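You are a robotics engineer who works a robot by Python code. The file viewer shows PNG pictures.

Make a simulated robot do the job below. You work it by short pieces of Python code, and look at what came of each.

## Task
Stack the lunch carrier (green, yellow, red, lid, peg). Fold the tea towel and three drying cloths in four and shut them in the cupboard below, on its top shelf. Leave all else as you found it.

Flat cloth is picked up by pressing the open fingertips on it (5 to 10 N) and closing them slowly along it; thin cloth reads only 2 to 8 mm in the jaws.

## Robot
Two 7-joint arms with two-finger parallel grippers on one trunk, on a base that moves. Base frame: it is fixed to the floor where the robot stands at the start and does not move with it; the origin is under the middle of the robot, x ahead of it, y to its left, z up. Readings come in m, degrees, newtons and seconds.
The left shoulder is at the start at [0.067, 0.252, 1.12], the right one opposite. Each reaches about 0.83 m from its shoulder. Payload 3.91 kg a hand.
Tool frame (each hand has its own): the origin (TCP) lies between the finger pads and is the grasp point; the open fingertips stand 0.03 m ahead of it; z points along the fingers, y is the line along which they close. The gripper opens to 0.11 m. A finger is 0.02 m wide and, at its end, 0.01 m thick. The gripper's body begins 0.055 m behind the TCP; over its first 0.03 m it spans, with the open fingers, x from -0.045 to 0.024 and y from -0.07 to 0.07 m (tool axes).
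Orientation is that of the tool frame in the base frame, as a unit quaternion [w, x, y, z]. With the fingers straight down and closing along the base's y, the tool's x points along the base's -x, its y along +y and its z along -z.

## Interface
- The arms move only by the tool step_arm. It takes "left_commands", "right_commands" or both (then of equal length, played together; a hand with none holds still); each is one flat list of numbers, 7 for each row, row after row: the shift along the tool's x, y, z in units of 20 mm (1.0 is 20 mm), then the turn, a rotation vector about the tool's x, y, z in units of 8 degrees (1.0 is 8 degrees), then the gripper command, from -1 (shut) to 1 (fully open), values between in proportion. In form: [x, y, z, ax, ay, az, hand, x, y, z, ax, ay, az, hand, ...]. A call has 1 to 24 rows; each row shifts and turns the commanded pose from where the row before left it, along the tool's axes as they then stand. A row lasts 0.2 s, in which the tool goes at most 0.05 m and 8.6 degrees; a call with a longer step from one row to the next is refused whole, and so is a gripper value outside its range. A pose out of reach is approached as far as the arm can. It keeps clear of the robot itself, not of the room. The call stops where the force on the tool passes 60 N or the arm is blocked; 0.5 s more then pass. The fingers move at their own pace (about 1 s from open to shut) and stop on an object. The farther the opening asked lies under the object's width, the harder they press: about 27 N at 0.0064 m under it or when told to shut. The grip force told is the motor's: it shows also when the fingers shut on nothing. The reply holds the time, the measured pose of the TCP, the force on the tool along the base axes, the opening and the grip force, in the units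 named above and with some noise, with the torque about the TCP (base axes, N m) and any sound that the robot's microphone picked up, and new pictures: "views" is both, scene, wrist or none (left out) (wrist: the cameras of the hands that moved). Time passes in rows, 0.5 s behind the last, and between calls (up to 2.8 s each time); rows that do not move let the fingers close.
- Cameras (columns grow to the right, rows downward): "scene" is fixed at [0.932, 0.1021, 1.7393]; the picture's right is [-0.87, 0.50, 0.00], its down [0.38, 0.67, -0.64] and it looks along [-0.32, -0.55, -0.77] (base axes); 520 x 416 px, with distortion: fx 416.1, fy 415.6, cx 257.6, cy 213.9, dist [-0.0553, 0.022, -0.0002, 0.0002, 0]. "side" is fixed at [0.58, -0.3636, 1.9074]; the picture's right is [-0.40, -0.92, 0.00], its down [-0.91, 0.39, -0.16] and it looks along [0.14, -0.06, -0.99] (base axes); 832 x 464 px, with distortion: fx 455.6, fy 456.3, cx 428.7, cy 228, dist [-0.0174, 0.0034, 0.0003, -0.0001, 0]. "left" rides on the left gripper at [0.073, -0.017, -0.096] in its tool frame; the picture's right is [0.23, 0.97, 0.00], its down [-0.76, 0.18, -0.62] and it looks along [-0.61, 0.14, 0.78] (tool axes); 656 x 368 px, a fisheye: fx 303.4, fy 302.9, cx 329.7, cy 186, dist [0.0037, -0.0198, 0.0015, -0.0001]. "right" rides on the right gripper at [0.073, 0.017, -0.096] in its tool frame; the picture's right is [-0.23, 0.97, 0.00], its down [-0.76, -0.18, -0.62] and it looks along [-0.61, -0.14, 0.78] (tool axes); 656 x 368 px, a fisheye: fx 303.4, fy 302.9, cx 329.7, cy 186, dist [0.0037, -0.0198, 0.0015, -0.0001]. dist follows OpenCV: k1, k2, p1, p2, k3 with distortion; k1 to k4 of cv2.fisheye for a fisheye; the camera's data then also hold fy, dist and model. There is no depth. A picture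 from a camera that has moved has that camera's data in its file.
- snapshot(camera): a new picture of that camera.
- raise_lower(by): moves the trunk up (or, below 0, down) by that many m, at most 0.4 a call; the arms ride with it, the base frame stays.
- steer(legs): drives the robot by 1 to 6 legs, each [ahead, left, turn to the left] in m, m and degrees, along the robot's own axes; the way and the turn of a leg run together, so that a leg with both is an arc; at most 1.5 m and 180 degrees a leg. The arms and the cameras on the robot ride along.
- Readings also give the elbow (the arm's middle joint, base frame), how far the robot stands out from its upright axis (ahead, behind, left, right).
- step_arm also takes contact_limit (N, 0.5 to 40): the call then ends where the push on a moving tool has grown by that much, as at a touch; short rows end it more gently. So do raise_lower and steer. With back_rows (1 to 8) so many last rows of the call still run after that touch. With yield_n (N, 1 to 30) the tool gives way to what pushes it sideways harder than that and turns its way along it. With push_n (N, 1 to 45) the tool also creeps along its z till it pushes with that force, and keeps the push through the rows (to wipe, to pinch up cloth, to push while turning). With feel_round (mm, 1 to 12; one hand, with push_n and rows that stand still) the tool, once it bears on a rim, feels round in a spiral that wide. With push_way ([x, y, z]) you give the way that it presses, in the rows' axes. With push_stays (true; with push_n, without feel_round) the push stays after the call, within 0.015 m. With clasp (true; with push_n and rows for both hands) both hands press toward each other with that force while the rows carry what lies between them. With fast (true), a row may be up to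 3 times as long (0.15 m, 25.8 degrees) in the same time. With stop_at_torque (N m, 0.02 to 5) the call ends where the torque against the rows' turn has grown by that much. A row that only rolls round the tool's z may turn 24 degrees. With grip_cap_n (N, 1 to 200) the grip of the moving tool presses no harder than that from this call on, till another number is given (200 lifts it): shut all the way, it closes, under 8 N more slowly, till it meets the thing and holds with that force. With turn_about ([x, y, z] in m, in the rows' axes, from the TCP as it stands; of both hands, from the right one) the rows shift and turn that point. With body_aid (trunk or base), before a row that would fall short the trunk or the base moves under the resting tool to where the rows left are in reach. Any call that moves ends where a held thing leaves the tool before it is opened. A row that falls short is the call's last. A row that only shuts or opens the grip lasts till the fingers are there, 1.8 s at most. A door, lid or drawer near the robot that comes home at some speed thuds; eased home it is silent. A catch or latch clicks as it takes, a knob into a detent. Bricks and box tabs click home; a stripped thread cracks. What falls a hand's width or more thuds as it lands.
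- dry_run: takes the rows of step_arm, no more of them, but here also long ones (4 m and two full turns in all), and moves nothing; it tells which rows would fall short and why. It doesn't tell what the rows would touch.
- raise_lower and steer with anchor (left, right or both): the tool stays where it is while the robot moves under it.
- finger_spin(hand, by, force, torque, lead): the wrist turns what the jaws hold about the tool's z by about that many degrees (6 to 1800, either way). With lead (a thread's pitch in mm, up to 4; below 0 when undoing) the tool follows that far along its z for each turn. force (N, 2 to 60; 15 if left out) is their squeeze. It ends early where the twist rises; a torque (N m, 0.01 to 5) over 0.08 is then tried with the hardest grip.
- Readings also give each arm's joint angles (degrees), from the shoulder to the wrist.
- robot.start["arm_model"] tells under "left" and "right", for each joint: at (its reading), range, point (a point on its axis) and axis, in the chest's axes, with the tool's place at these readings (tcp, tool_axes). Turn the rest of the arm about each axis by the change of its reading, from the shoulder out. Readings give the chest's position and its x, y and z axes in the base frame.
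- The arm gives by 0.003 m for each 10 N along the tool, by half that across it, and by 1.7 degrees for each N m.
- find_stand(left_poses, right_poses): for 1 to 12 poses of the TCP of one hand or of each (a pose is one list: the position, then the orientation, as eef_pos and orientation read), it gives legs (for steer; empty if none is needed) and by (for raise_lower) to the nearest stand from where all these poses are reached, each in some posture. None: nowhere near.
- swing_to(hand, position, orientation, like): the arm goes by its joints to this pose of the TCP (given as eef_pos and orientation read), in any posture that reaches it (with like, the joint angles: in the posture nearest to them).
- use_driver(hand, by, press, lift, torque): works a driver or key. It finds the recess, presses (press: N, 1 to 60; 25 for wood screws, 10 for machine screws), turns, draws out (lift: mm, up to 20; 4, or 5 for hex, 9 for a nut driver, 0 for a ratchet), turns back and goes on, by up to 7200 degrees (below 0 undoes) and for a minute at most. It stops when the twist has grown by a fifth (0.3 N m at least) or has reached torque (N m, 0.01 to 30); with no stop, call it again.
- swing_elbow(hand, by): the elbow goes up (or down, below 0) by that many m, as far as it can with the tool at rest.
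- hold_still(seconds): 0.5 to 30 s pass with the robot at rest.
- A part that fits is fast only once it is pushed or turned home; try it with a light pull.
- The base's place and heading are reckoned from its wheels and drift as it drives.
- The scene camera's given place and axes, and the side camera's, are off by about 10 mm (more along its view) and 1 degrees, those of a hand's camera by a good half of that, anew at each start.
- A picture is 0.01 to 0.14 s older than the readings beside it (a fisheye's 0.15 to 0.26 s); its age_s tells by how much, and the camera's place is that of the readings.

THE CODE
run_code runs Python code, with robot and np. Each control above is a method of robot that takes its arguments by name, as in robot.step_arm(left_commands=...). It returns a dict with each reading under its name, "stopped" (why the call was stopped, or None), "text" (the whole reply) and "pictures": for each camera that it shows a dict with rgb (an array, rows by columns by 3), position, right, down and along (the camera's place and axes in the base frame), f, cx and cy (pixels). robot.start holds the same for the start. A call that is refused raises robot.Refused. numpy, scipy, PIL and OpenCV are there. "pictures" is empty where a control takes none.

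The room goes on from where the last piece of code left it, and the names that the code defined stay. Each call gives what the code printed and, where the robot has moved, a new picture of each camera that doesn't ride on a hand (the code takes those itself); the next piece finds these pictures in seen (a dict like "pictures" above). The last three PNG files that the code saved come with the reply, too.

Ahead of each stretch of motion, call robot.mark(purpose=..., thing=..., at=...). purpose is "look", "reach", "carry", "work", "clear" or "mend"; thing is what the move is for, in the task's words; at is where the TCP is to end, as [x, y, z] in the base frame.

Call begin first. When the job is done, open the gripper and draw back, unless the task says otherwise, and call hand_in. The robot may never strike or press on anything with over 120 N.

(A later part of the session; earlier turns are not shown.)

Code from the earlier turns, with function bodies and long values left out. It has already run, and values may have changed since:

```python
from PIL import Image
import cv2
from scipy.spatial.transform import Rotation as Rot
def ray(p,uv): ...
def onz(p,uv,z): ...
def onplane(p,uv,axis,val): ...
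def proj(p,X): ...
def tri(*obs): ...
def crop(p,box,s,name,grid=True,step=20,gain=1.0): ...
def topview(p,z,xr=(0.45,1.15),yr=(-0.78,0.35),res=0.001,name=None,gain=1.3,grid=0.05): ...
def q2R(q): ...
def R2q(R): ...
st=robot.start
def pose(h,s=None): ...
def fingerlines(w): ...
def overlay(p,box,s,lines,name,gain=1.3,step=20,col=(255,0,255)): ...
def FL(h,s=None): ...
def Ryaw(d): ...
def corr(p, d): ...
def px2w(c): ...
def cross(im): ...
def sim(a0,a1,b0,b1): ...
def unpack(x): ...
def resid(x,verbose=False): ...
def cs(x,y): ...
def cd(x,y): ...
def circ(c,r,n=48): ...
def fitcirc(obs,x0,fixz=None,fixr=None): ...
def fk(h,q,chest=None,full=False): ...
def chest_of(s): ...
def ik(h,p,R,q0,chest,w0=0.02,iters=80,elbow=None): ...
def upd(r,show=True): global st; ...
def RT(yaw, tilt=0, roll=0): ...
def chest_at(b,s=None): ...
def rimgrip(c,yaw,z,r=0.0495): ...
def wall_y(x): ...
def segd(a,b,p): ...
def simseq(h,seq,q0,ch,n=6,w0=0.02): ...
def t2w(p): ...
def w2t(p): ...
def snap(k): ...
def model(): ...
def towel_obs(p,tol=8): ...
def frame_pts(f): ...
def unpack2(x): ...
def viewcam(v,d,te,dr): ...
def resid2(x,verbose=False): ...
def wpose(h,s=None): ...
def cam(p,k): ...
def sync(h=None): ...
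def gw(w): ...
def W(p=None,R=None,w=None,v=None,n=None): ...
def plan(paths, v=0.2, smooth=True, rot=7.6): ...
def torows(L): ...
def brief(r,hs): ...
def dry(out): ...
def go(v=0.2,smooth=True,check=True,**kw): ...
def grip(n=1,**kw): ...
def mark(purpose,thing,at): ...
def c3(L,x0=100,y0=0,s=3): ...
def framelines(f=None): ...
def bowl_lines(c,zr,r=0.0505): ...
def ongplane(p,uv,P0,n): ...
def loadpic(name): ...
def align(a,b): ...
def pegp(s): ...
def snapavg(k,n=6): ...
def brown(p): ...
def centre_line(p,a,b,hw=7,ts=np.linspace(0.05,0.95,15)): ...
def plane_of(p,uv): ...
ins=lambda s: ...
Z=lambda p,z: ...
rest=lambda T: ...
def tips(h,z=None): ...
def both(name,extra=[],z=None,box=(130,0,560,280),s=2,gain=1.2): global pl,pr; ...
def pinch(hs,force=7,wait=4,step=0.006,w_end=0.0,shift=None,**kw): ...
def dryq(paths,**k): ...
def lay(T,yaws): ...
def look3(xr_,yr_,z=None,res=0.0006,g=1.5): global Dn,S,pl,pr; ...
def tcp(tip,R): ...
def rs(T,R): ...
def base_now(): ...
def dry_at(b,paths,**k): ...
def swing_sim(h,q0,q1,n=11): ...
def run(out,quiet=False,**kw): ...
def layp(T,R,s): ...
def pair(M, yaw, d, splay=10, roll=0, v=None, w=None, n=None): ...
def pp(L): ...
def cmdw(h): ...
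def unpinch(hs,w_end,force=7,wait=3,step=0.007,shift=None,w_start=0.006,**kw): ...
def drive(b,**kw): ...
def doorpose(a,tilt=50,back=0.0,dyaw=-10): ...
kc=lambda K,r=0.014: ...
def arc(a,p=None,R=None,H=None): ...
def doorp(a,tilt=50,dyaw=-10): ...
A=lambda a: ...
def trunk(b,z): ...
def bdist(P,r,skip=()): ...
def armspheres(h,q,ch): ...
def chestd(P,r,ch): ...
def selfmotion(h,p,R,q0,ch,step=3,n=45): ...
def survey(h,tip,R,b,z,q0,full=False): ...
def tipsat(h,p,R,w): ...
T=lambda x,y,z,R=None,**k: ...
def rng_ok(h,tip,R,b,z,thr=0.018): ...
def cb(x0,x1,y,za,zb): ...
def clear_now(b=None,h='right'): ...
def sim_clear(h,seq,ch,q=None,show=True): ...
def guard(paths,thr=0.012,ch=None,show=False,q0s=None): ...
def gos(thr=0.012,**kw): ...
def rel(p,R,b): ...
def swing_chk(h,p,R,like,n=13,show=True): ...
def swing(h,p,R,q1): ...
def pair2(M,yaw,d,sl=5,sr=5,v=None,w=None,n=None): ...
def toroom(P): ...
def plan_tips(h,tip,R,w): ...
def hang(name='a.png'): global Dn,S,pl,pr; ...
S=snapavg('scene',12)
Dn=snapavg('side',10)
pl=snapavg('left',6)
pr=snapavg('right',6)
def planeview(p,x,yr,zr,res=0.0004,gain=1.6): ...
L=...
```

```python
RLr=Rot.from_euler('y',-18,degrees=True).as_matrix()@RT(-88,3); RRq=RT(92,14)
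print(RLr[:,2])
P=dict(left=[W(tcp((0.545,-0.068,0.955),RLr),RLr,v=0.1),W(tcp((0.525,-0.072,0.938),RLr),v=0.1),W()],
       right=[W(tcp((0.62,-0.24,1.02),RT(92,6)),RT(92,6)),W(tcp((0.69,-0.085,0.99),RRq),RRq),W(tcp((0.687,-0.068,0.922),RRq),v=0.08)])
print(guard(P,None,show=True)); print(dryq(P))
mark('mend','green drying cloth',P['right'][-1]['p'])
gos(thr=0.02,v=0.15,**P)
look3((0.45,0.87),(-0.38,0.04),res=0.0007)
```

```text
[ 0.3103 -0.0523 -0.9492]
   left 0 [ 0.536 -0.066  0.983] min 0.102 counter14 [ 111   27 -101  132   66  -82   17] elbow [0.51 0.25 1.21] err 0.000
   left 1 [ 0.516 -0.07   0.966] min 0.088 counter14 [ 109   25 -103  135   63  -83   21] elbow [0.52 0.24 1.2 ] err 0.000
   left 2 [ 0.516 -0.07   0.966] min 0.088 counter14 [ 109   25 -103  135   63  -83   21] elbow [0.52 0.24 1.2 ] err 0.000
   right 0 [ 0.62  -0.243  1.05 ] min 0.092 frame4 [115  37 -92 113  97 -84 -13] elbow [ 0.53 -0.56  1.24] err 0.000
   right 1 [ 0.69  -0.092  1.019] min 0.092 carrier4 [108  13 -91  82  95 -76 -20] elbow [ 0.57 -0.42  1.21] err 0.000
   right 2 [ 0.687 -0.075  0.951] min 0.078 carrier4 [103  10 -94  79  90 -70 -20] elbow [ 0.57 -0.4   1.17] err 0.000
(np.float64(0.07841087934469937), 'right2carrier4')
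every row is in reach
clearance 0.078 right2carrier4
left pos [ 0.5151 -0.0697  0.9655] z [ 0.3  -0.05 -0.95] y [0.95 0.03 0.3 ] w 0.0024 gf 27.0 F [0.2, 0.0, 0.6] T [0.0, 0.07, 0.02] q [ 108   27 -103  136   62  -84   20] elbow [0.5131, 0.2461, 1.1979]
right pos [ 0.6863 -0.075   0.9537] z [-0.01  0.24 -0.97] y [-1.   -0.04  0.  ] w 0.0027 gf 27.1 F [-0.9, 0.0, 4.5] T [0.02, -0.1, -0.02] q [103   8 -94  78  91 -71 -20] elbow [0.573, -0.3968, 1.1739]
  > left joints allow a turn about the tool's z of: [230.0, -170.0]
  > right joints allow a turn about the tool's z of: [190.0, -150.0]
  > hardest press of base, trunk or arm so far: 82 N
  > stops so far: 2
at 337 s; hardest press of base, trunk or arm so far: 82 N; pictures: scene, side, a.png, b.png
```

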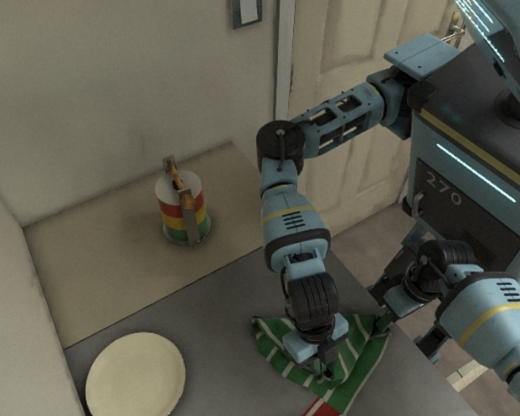

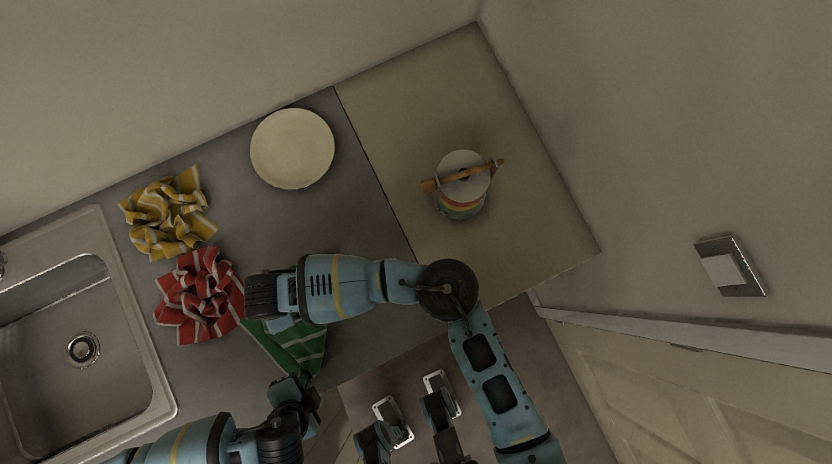

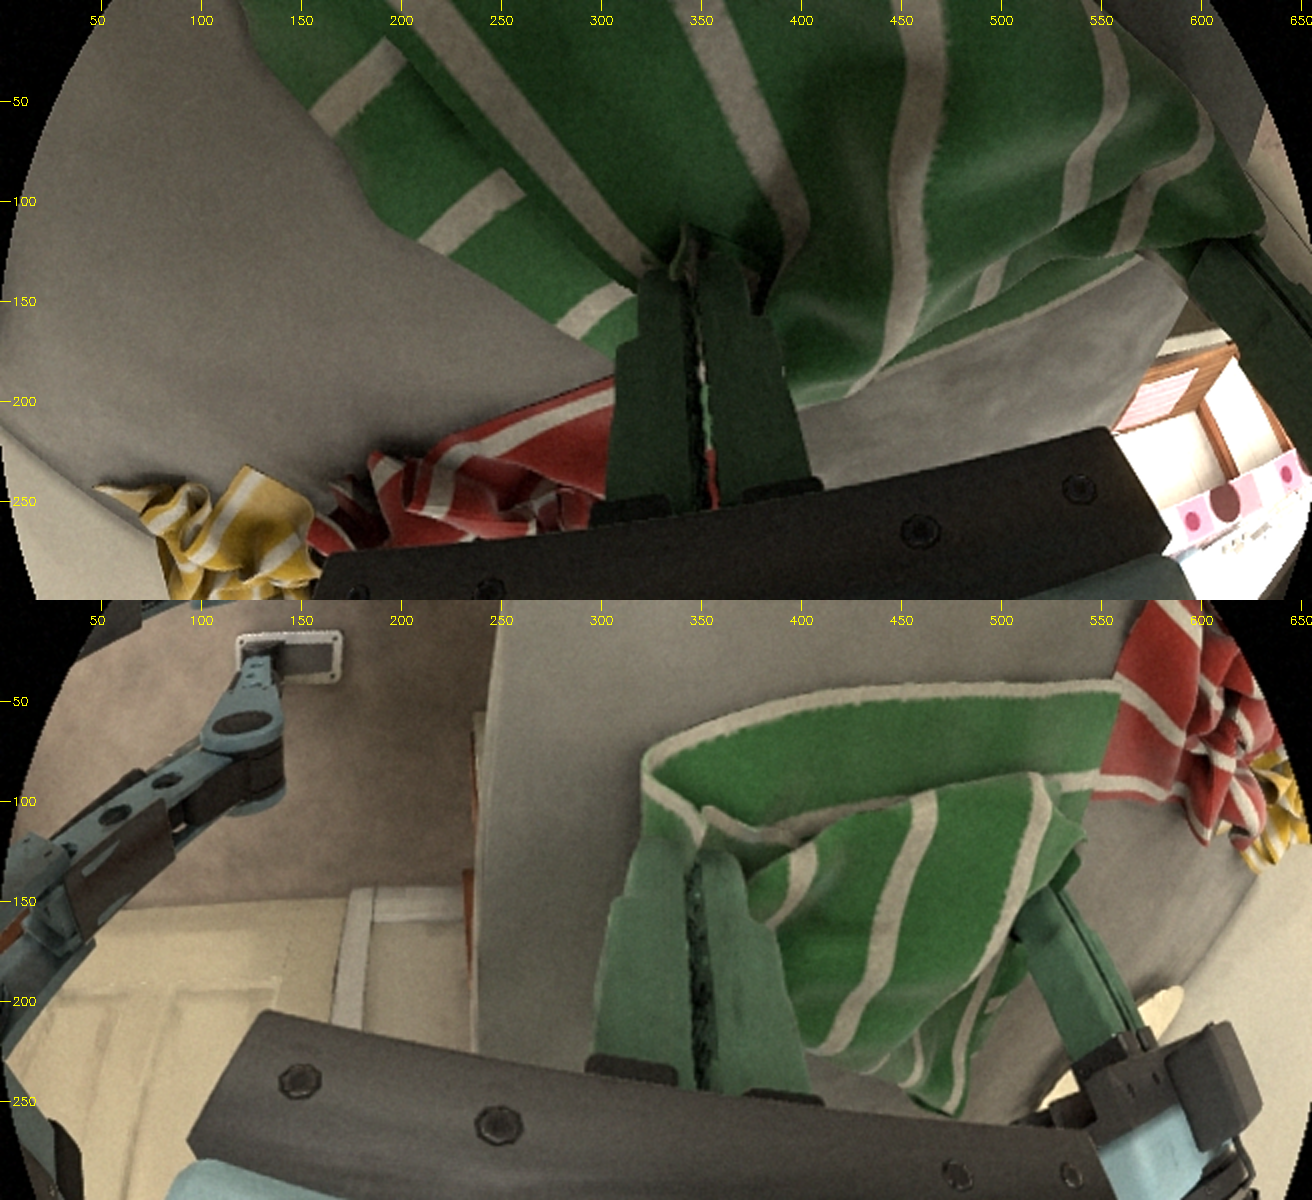

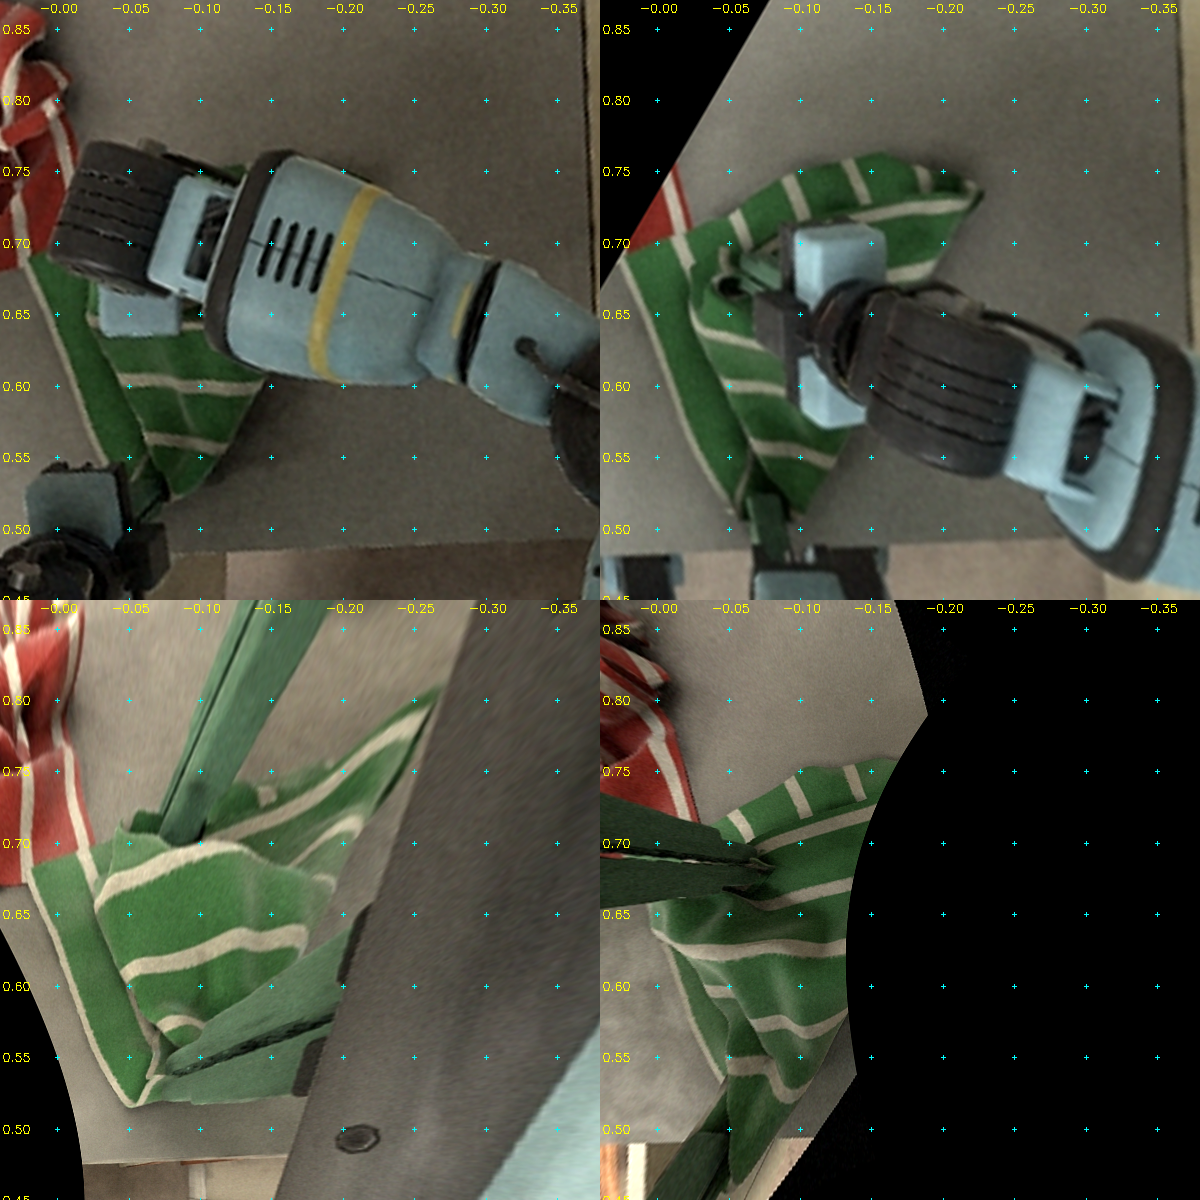

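```python
sync('right')
r=go(right=[W(n=5)],smooth=False,push_n=11,push_stays=True)
Q=wpose('right')[0]+0.03*wpose('right')[1][:,2]
t0=np.array([0.525,-0.072,0.938]); t1=np.array([0.497,-0.055,1.068]); RLr2=Rot.from_euler('y',-10,degrees=True).as_matrix()@RT(-88,3)
mark('mend','green drying cloth',tcp(t1,RLr2))
for s in (0.5,0.65,0.8):
    t=t0+(t1-t0)*s
    r=go(left=[W(tcp(t,RLr2),RLr2,v=0.05)],smooth=False,quiet=True)
    F=np.array(st['left_ft_force']); print('dist %.3f'%np.linalg.norm(t-Q),F,st['right_ft_force'],st['left_gripper_width'])
    if np.linalg.norm(F)>11: break
both('a.png',box=(130,0,656,280),s=2)
S=snapavg('scene',3); crop(S,(240,260,440,416),5,'b.png',gain=1.5);
```

```text
right pos [ 0.6866 -0.0738  0.9468] z [-0.01  0.24 -0.97] y [-1.   -0.04  0.  ] w 0.0027 gf 26.9 F [-1.1, -1.5, 10.3] T [-0.06, -0.05, -0.01] q [102   8 -94  77  90 -70 -20] elbow [0.5719, -0.395, 1.17]
  > left_mean force: [0.2, -0.14, 0.67]
  > right_mean force: [-0.65, -0.52, 5.07]
  > right joints allow a turn about the tool's z of: [190.0, -150.0]
  > hardest press of base, trunk or arm so far: 82 N
  > stops so far: 2
dist 0.195 [ 3.  -0.2 -2. ] [-1.9, -1.2, 10.7] 0.0024
dist 0.208 [ 6.5  0.  -3.9] [-4.9, -0.3, 11.2] 0.0025
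dist 0.222 [ 7.4  0.4 -5.3] [-6.2, 0.0, 11.4] 0.0025
at 343 s; hardest press of base, trunk or arm so far: 82 N; pictures: scene, side, b.png
```

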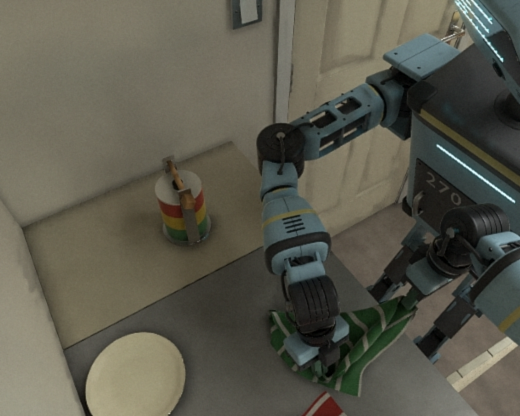

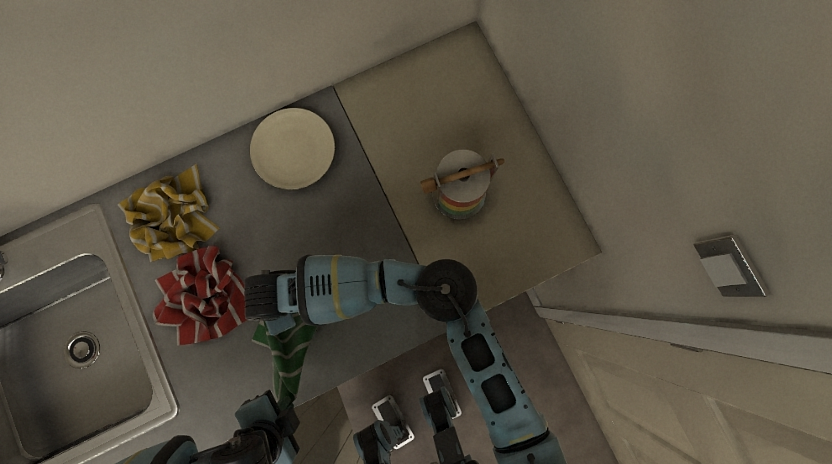

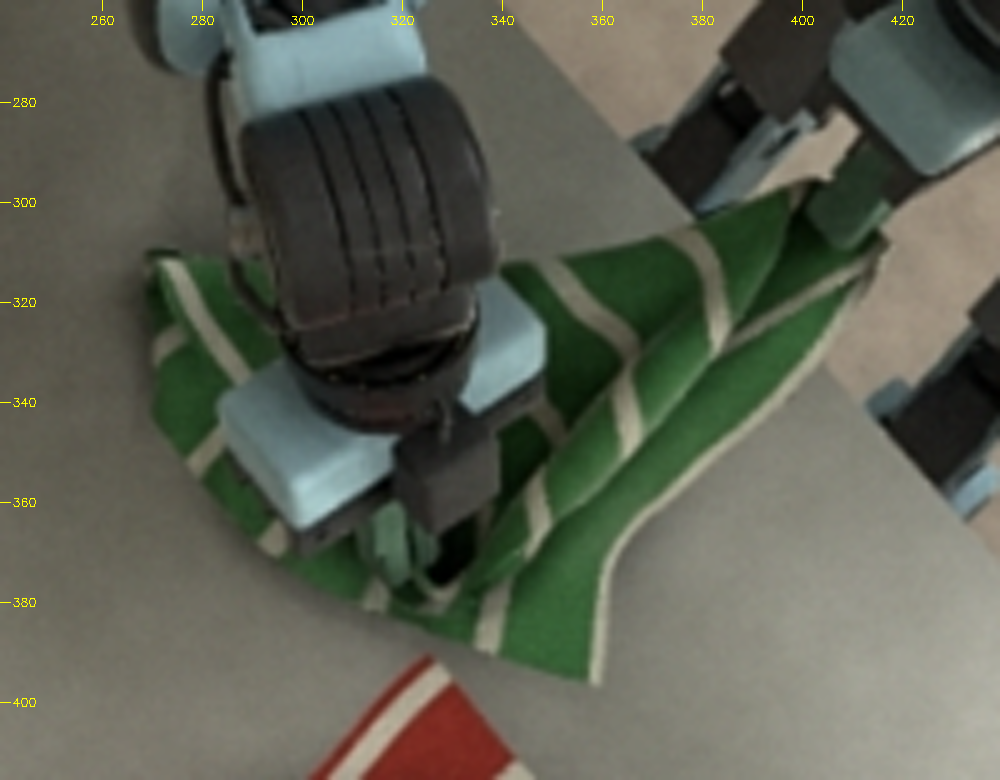

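```python
pl=snapavg('left',4); pr=snapavg('right',4)
Image.fromarray(np.vstack([crop(pl,(200,0,656,260),3,None,step=50,gain=1.2),crop(pr,(200,0,656,260),3,None,step=50,gain=1.6)])).save('a.png')
```

```text
at 346 s; hardest press of base, trunk or arm so far: 82 N; pictures: a.png
```

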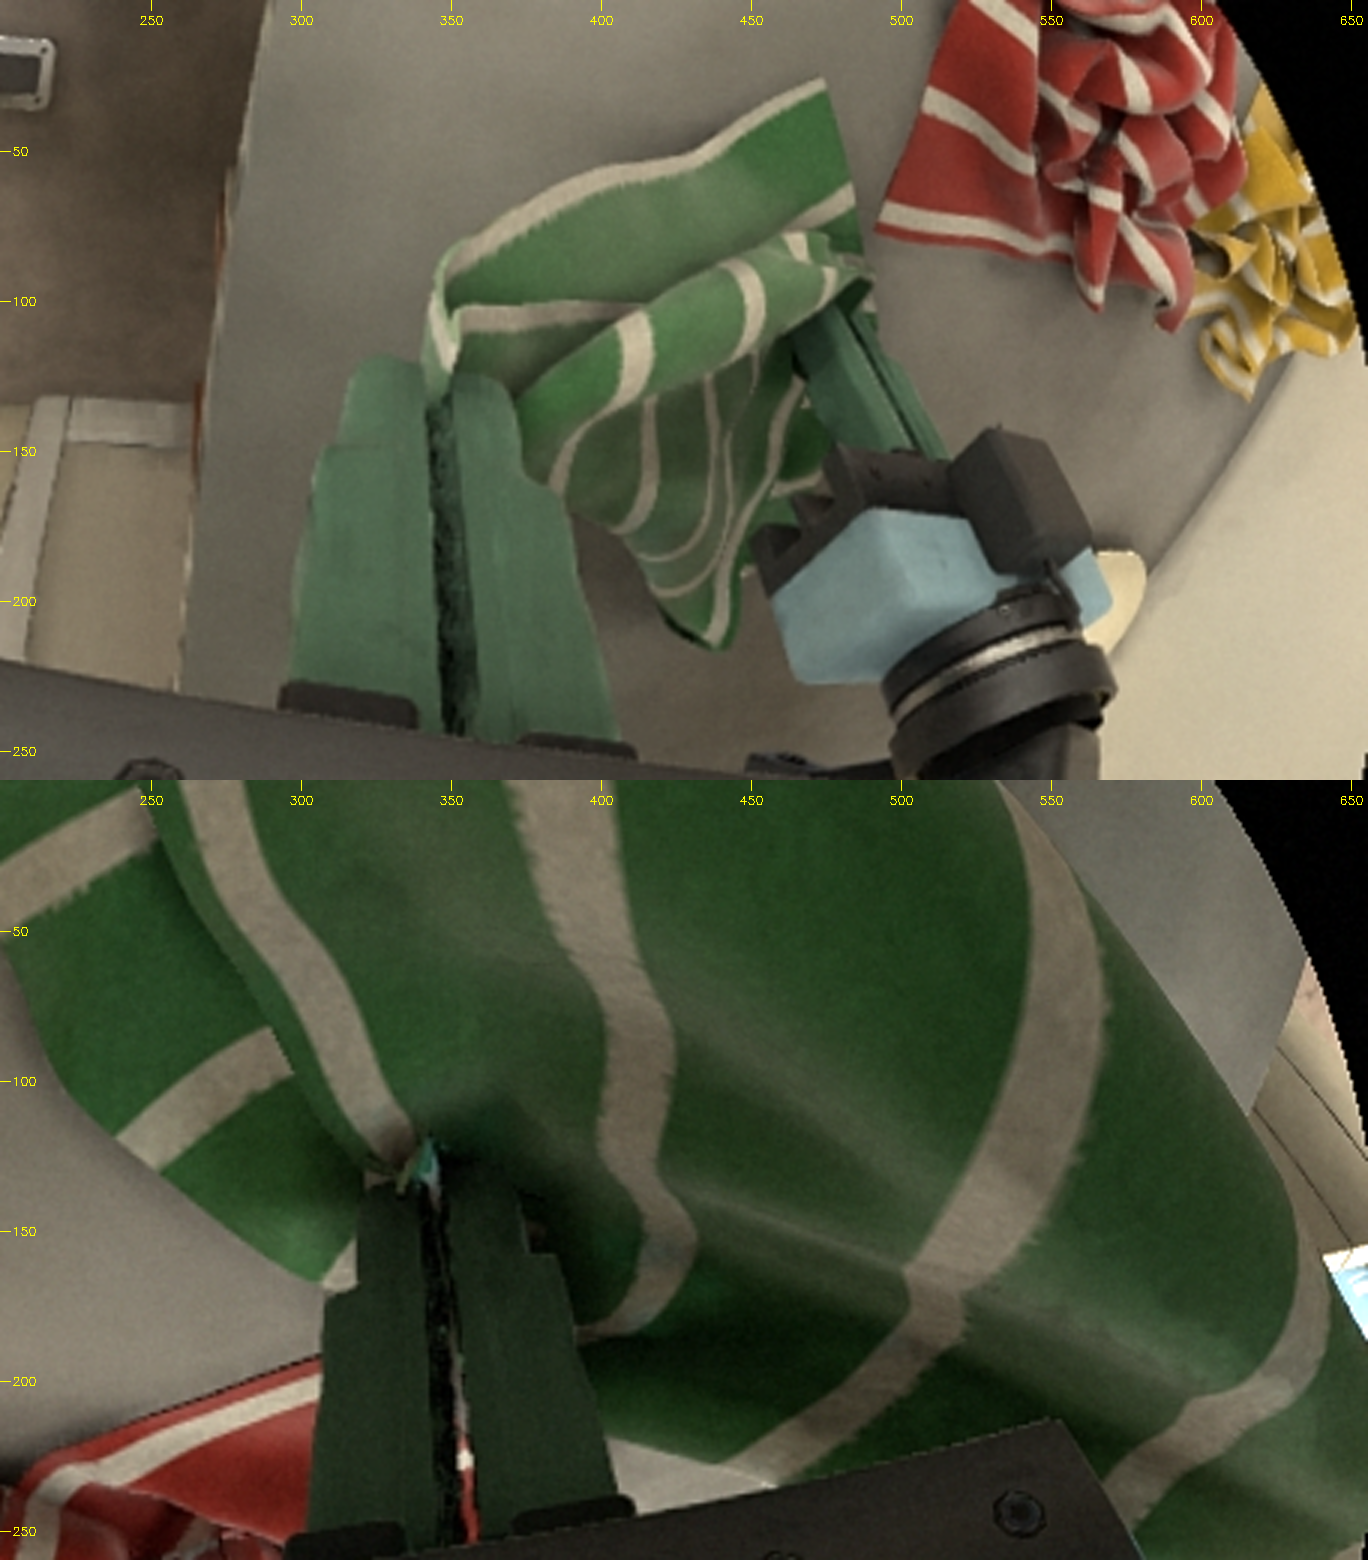

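```python
sync('right')
r=go(right=[W(n=5)],smooth=False,push_n=22,push_stays=True)
for s in (0.92,1.04):
    t=t0+(t1-t0)*s
    r=go(left=[W(tcp(t,RLr2),RLr2,v=0.04)],smooth=False,quiet=True)
    F=np.array(st['left_ft_force']); print('dist %.3f'%np.linalg.norm(t-Q),F,st['right_ft_force'],st['left_gripper_width'])
    if np.linalg.norm(F)>17: break
pl=snapavg('left',3); pr=snapavg('right',3)
Image.fromarray(np.vstack([crop(pl,(200,0,656,260),3,None,step=50,gain=1.2),crop(pr,(200,0,656,260),3,None,step=50,gain=1.6)])).save('a.png')
S=snapavg('scene',3); crop(S,(240,260,440,416),5,'b.png',gain=1.5);
```

```text
right pos [ 0.6843 -0.0718  0.9465] z [-0.02  0.24 -0.97] y [-1.   -0.04  0.01] w 0.0027 gf 26.9 F [-7.2, -3.6, 21.6] T [-0.09, 0.19, 0.05] q [102   8 -94  77  90 -71 -20] elbow [0.5721, -0.393, 1.1681]
  > left_mean force: [7.88, 0.43, -5.7]
  > right_mean force: [-7.08, -3.06, 19.78]
  > right joints allow a turn about the tool's z of: [190.0, -150.0]
  > hardest press of base, trunk or arm so far: 82 N
  > stops so far: 2
dist 0.234 [ 12.6   0.1 -10.4] [-10.5, -0.8, 21.1] 0.0027
dist 0.246 [ 14.3   0.8 -11.7] [-12.9, -1.2, 22.4] 0.0027
at 350 s; hardest press of base, trunk or arm so far: 82 N; pictures: scene, side, a.png, b.png
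```

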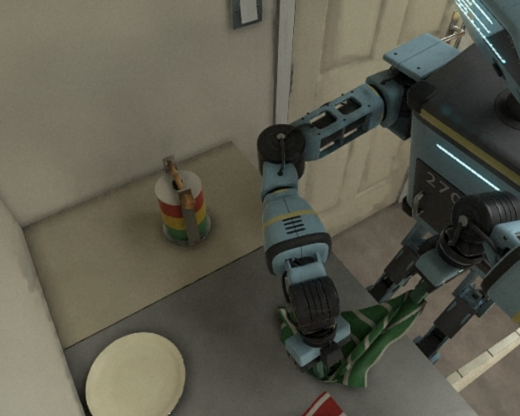

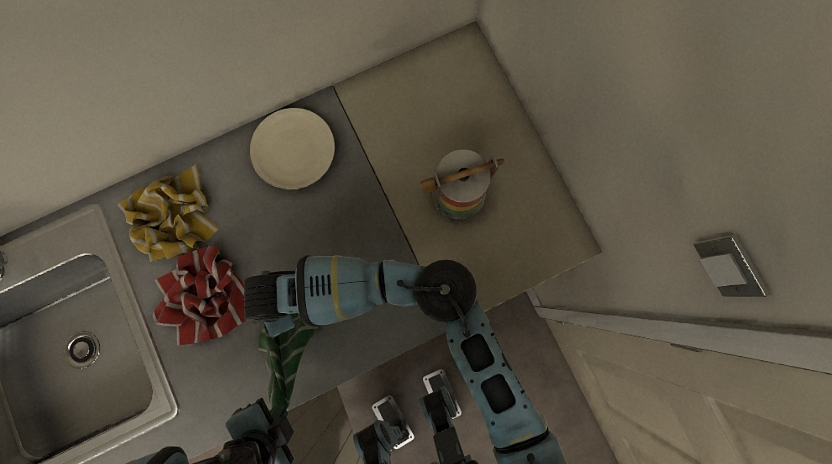

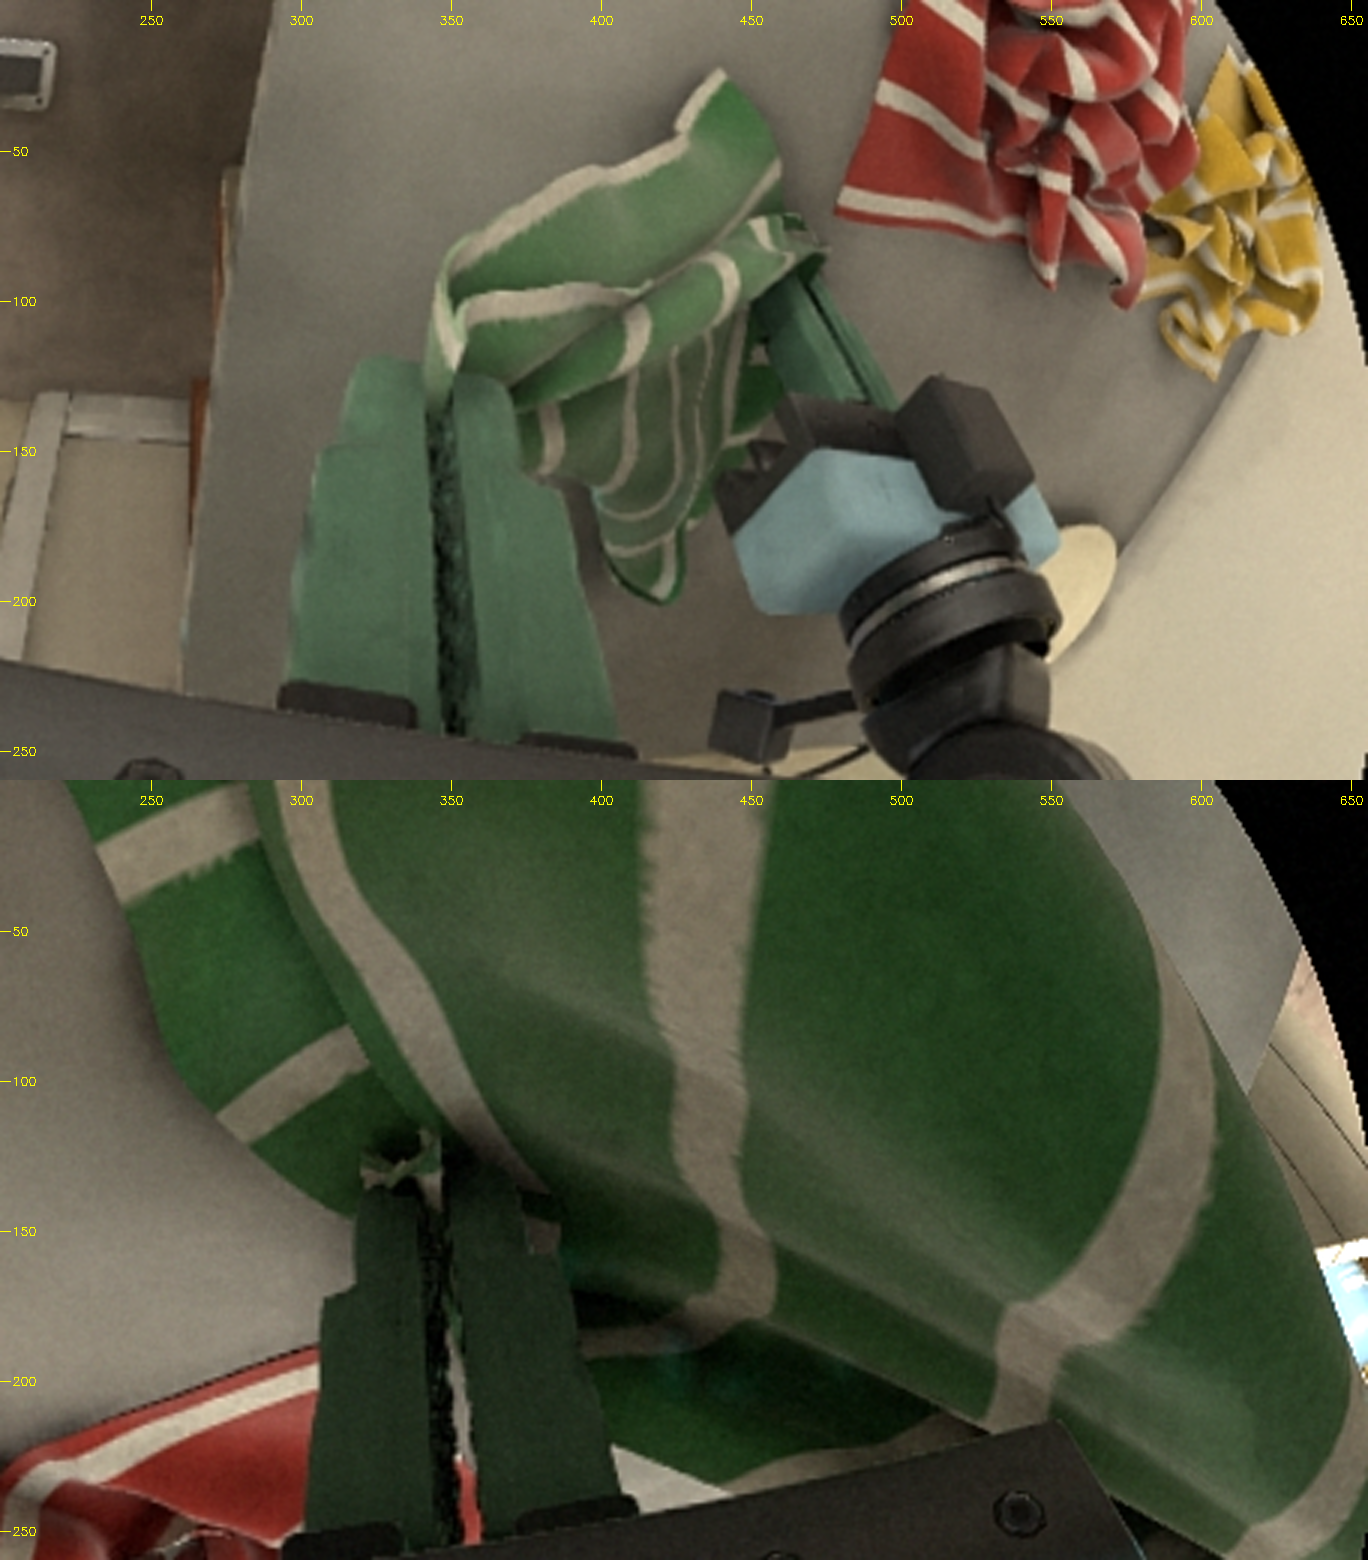

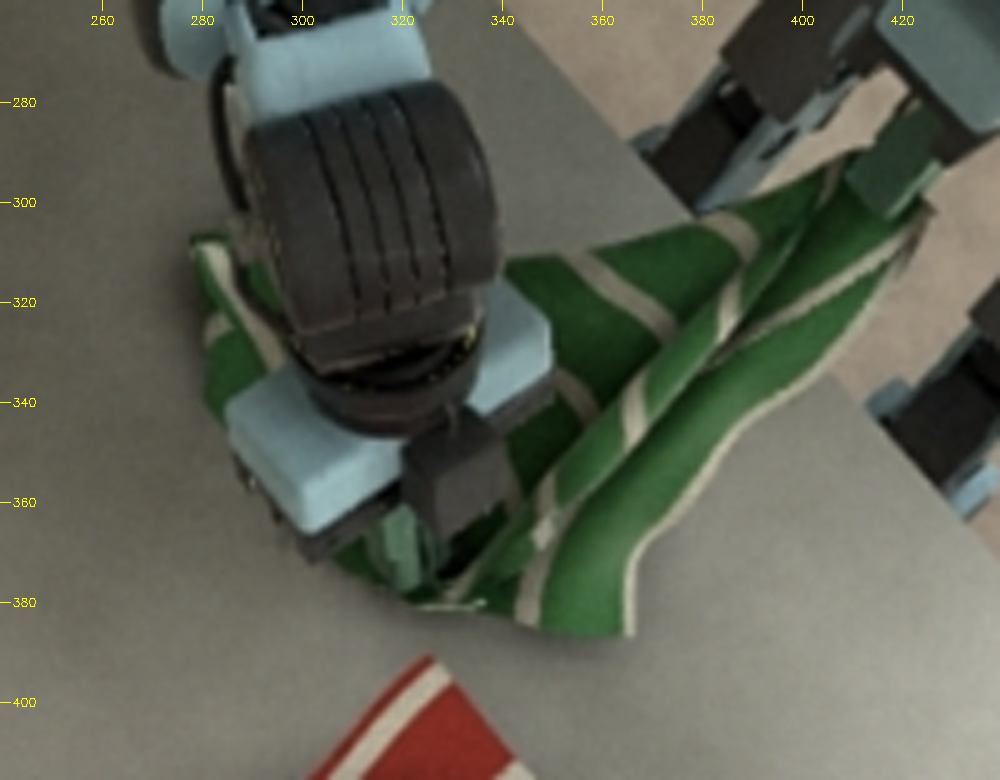

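```python
sync(); pl_,Rl_=wpose('left'); pr_,Rq_=wpose('right')
a,b=pair2((0.66,-0.16,1.2),-88,0.248,5,3)
P=dict(left=[W(pl_+[0.03,0,-0.012],v=0.08),W(tcp((0.56,-0.03,1.12),RT(-88,5)),RT(-88,5)),a],right=[W(pr_+[0,0,0.002]),W(tcp((0.68,-0.17,1.06),RT(92,8)),RT(92,8)),b])
mark('mend','green drying cloth',b['p'])
gos(thr=0.02,v=0.18,**P)
hang()
```

```text
clearance 0.078 right0carrier4
left pos [ 0.6542 -0.0338  1.2312] z [-0.01 -0.1  -0.99] y [ 1.    0.02 -0.01] w 0.0024 gf 26.8 F [0.4, -1.6, -0.4] T [-0.03, 0.01, 0.0] q [ 127   25  -79   88  110 -104  -24] elbow [0.4982, 0.238, 1.312]
right pos [ 0.6617 -0.2837  1.2219] z [ 0.02  0.04 -1.  ] y [-1.   -0.02 -0.02] w 0.0027 gf 26.5 F [-0.1, 1.0, -0.3] T [0.1, -0.01, 0.01] q [ 130   34  -84   94  110 -104  -24] elbow [0.5208, -0.5422, 1.318]
  > left joints allow a turn about the tool's z of: [150.0, -230.0]
  > right joints allow a turn about the tool's z of: [220.0, -150.0]
  > hardest press of base, trunk or arm so far: 82 N
  > stops so far: 2
at 355 s; hardest press of base, trunk or arm so far: 82 N; pictures: scene, side, a.png
```

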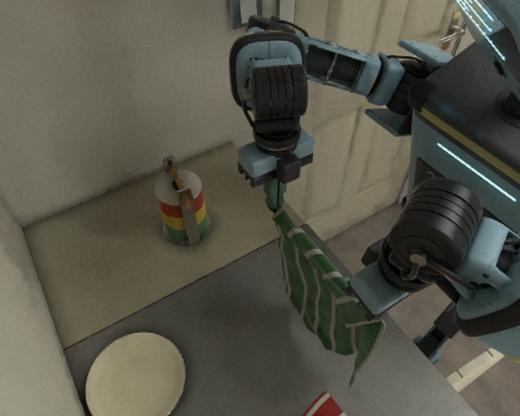

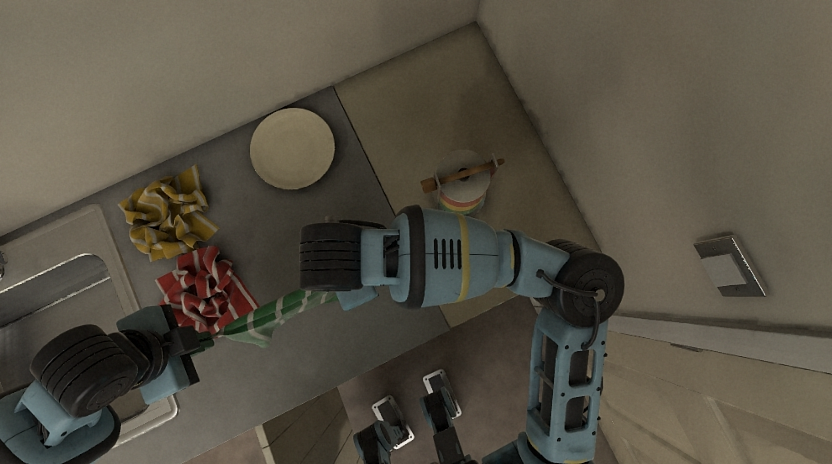

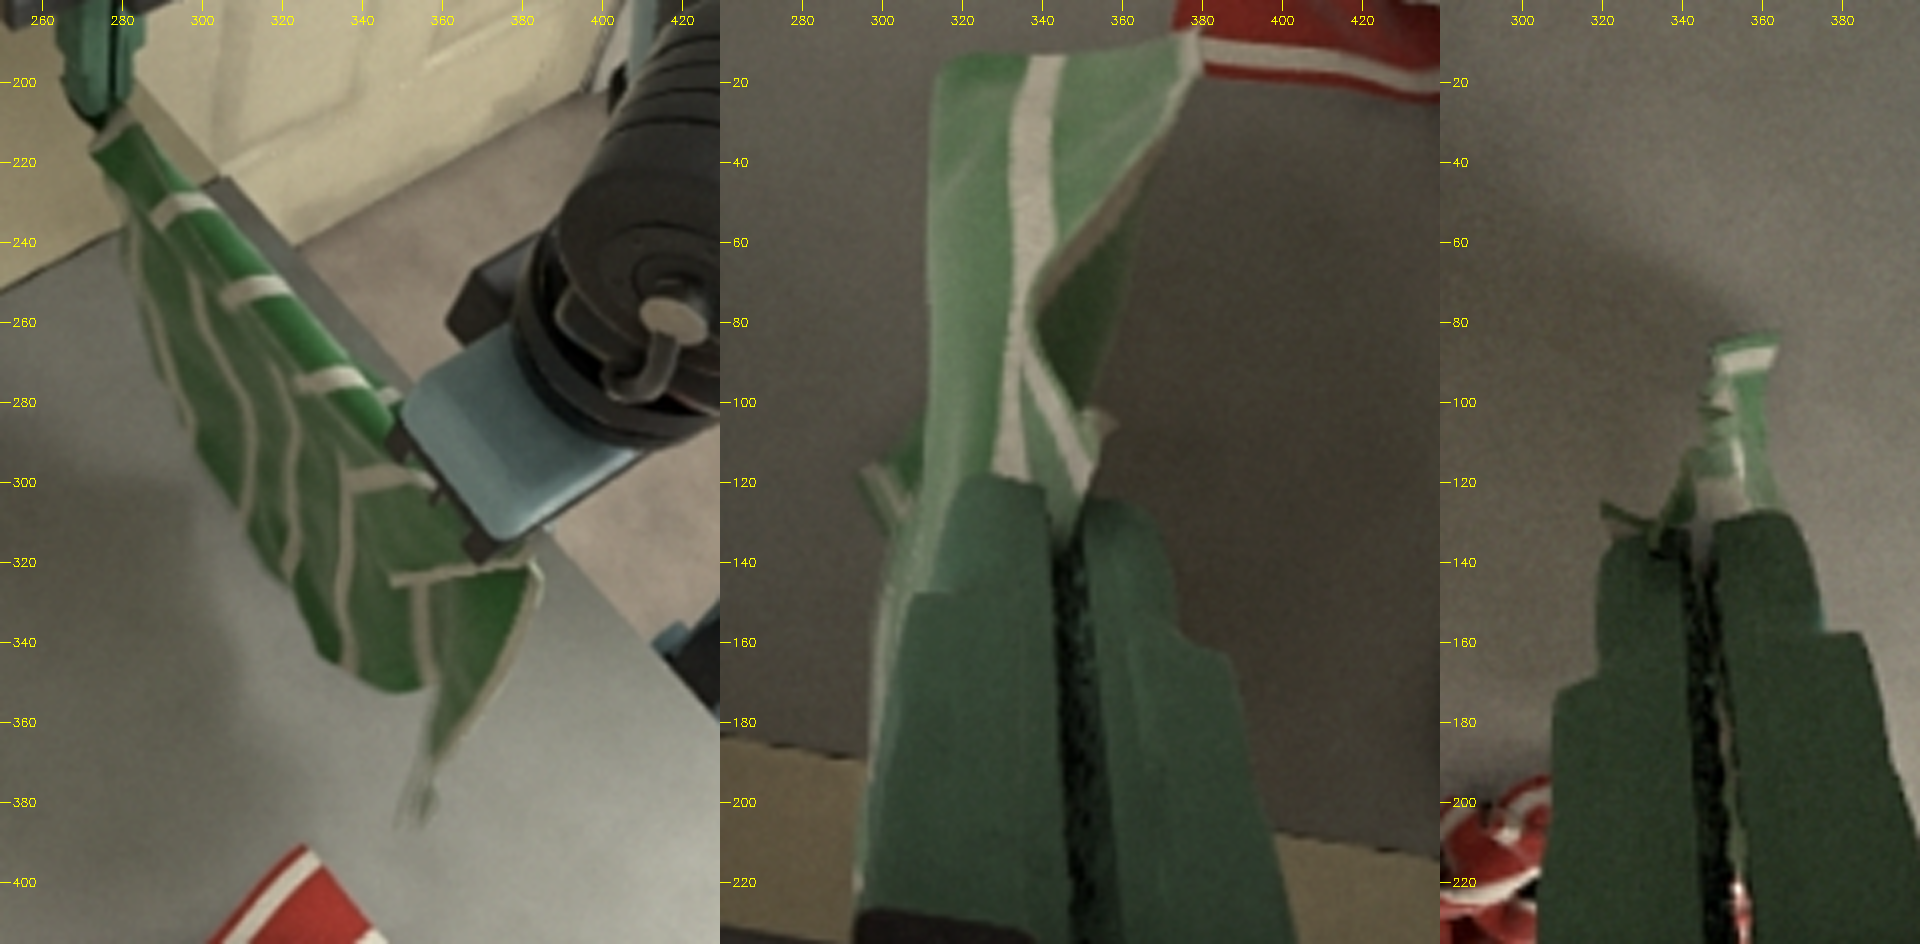

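```python
sync('left'); a,b=pair2((0.66,-0.16,1.2),-88,0.246,5,3); tl=a['p']+0.03*a['R'][:,2]; RLk=RT(-160,10)
P=dict(left=[W(tcp(tl,RLk),RLk)],right=[b])
mark('look','green drying cloth',P['left'][0]['p'])
gos(thr=0.02,**P)
pl=snapavg('left',8); S=snapavg('scene',8)
crop(pl,(250,20,520,250),5,'a.png',gain=1.6); crop(S,(300,240,420,400),6,'b.png',gain=1.7);
```

```text
clearance 0.125 right0frame4
left pos [ 0.6609 -0.0366  1.2299] z [-0.16 -0.06 -0.99] y [ 0.35 -0.94  0.  ] w 0.0025 gf 26.6 F [0.7, -3.8, -1.5] T [-0.1, 0.05, 0.11] q [ 132   21  -89   78  120 -106 -101] elbow [0.5001, 0.2119, 1.3341]
right pos [ 0.6619 -0.2821  1.2222] z [ 0.02  0.04 -1.  ] y [-1.   -0.02 -0.02] w 0.0027 gf 26.9 F [-0.7, 3.2, -0.1] T [0.15, -0.03, 0.02] q [ 130   34  -83   94  110 -104  -24] elbow [0.5221, -0.5409, 1.3171]
  > left joints allow a turn about the tool's z of: [70.0, -300.0]
  > right joints allow a turn about the tool's z of: [220.0, -150.0]
  > hardest press of base, trunk or arm so far: 82 N
  > stops so far: 2
at 358 s; hardest press of base, trunk or arm so far: 82 N; pictures: scene, side, a.png, b.png
```

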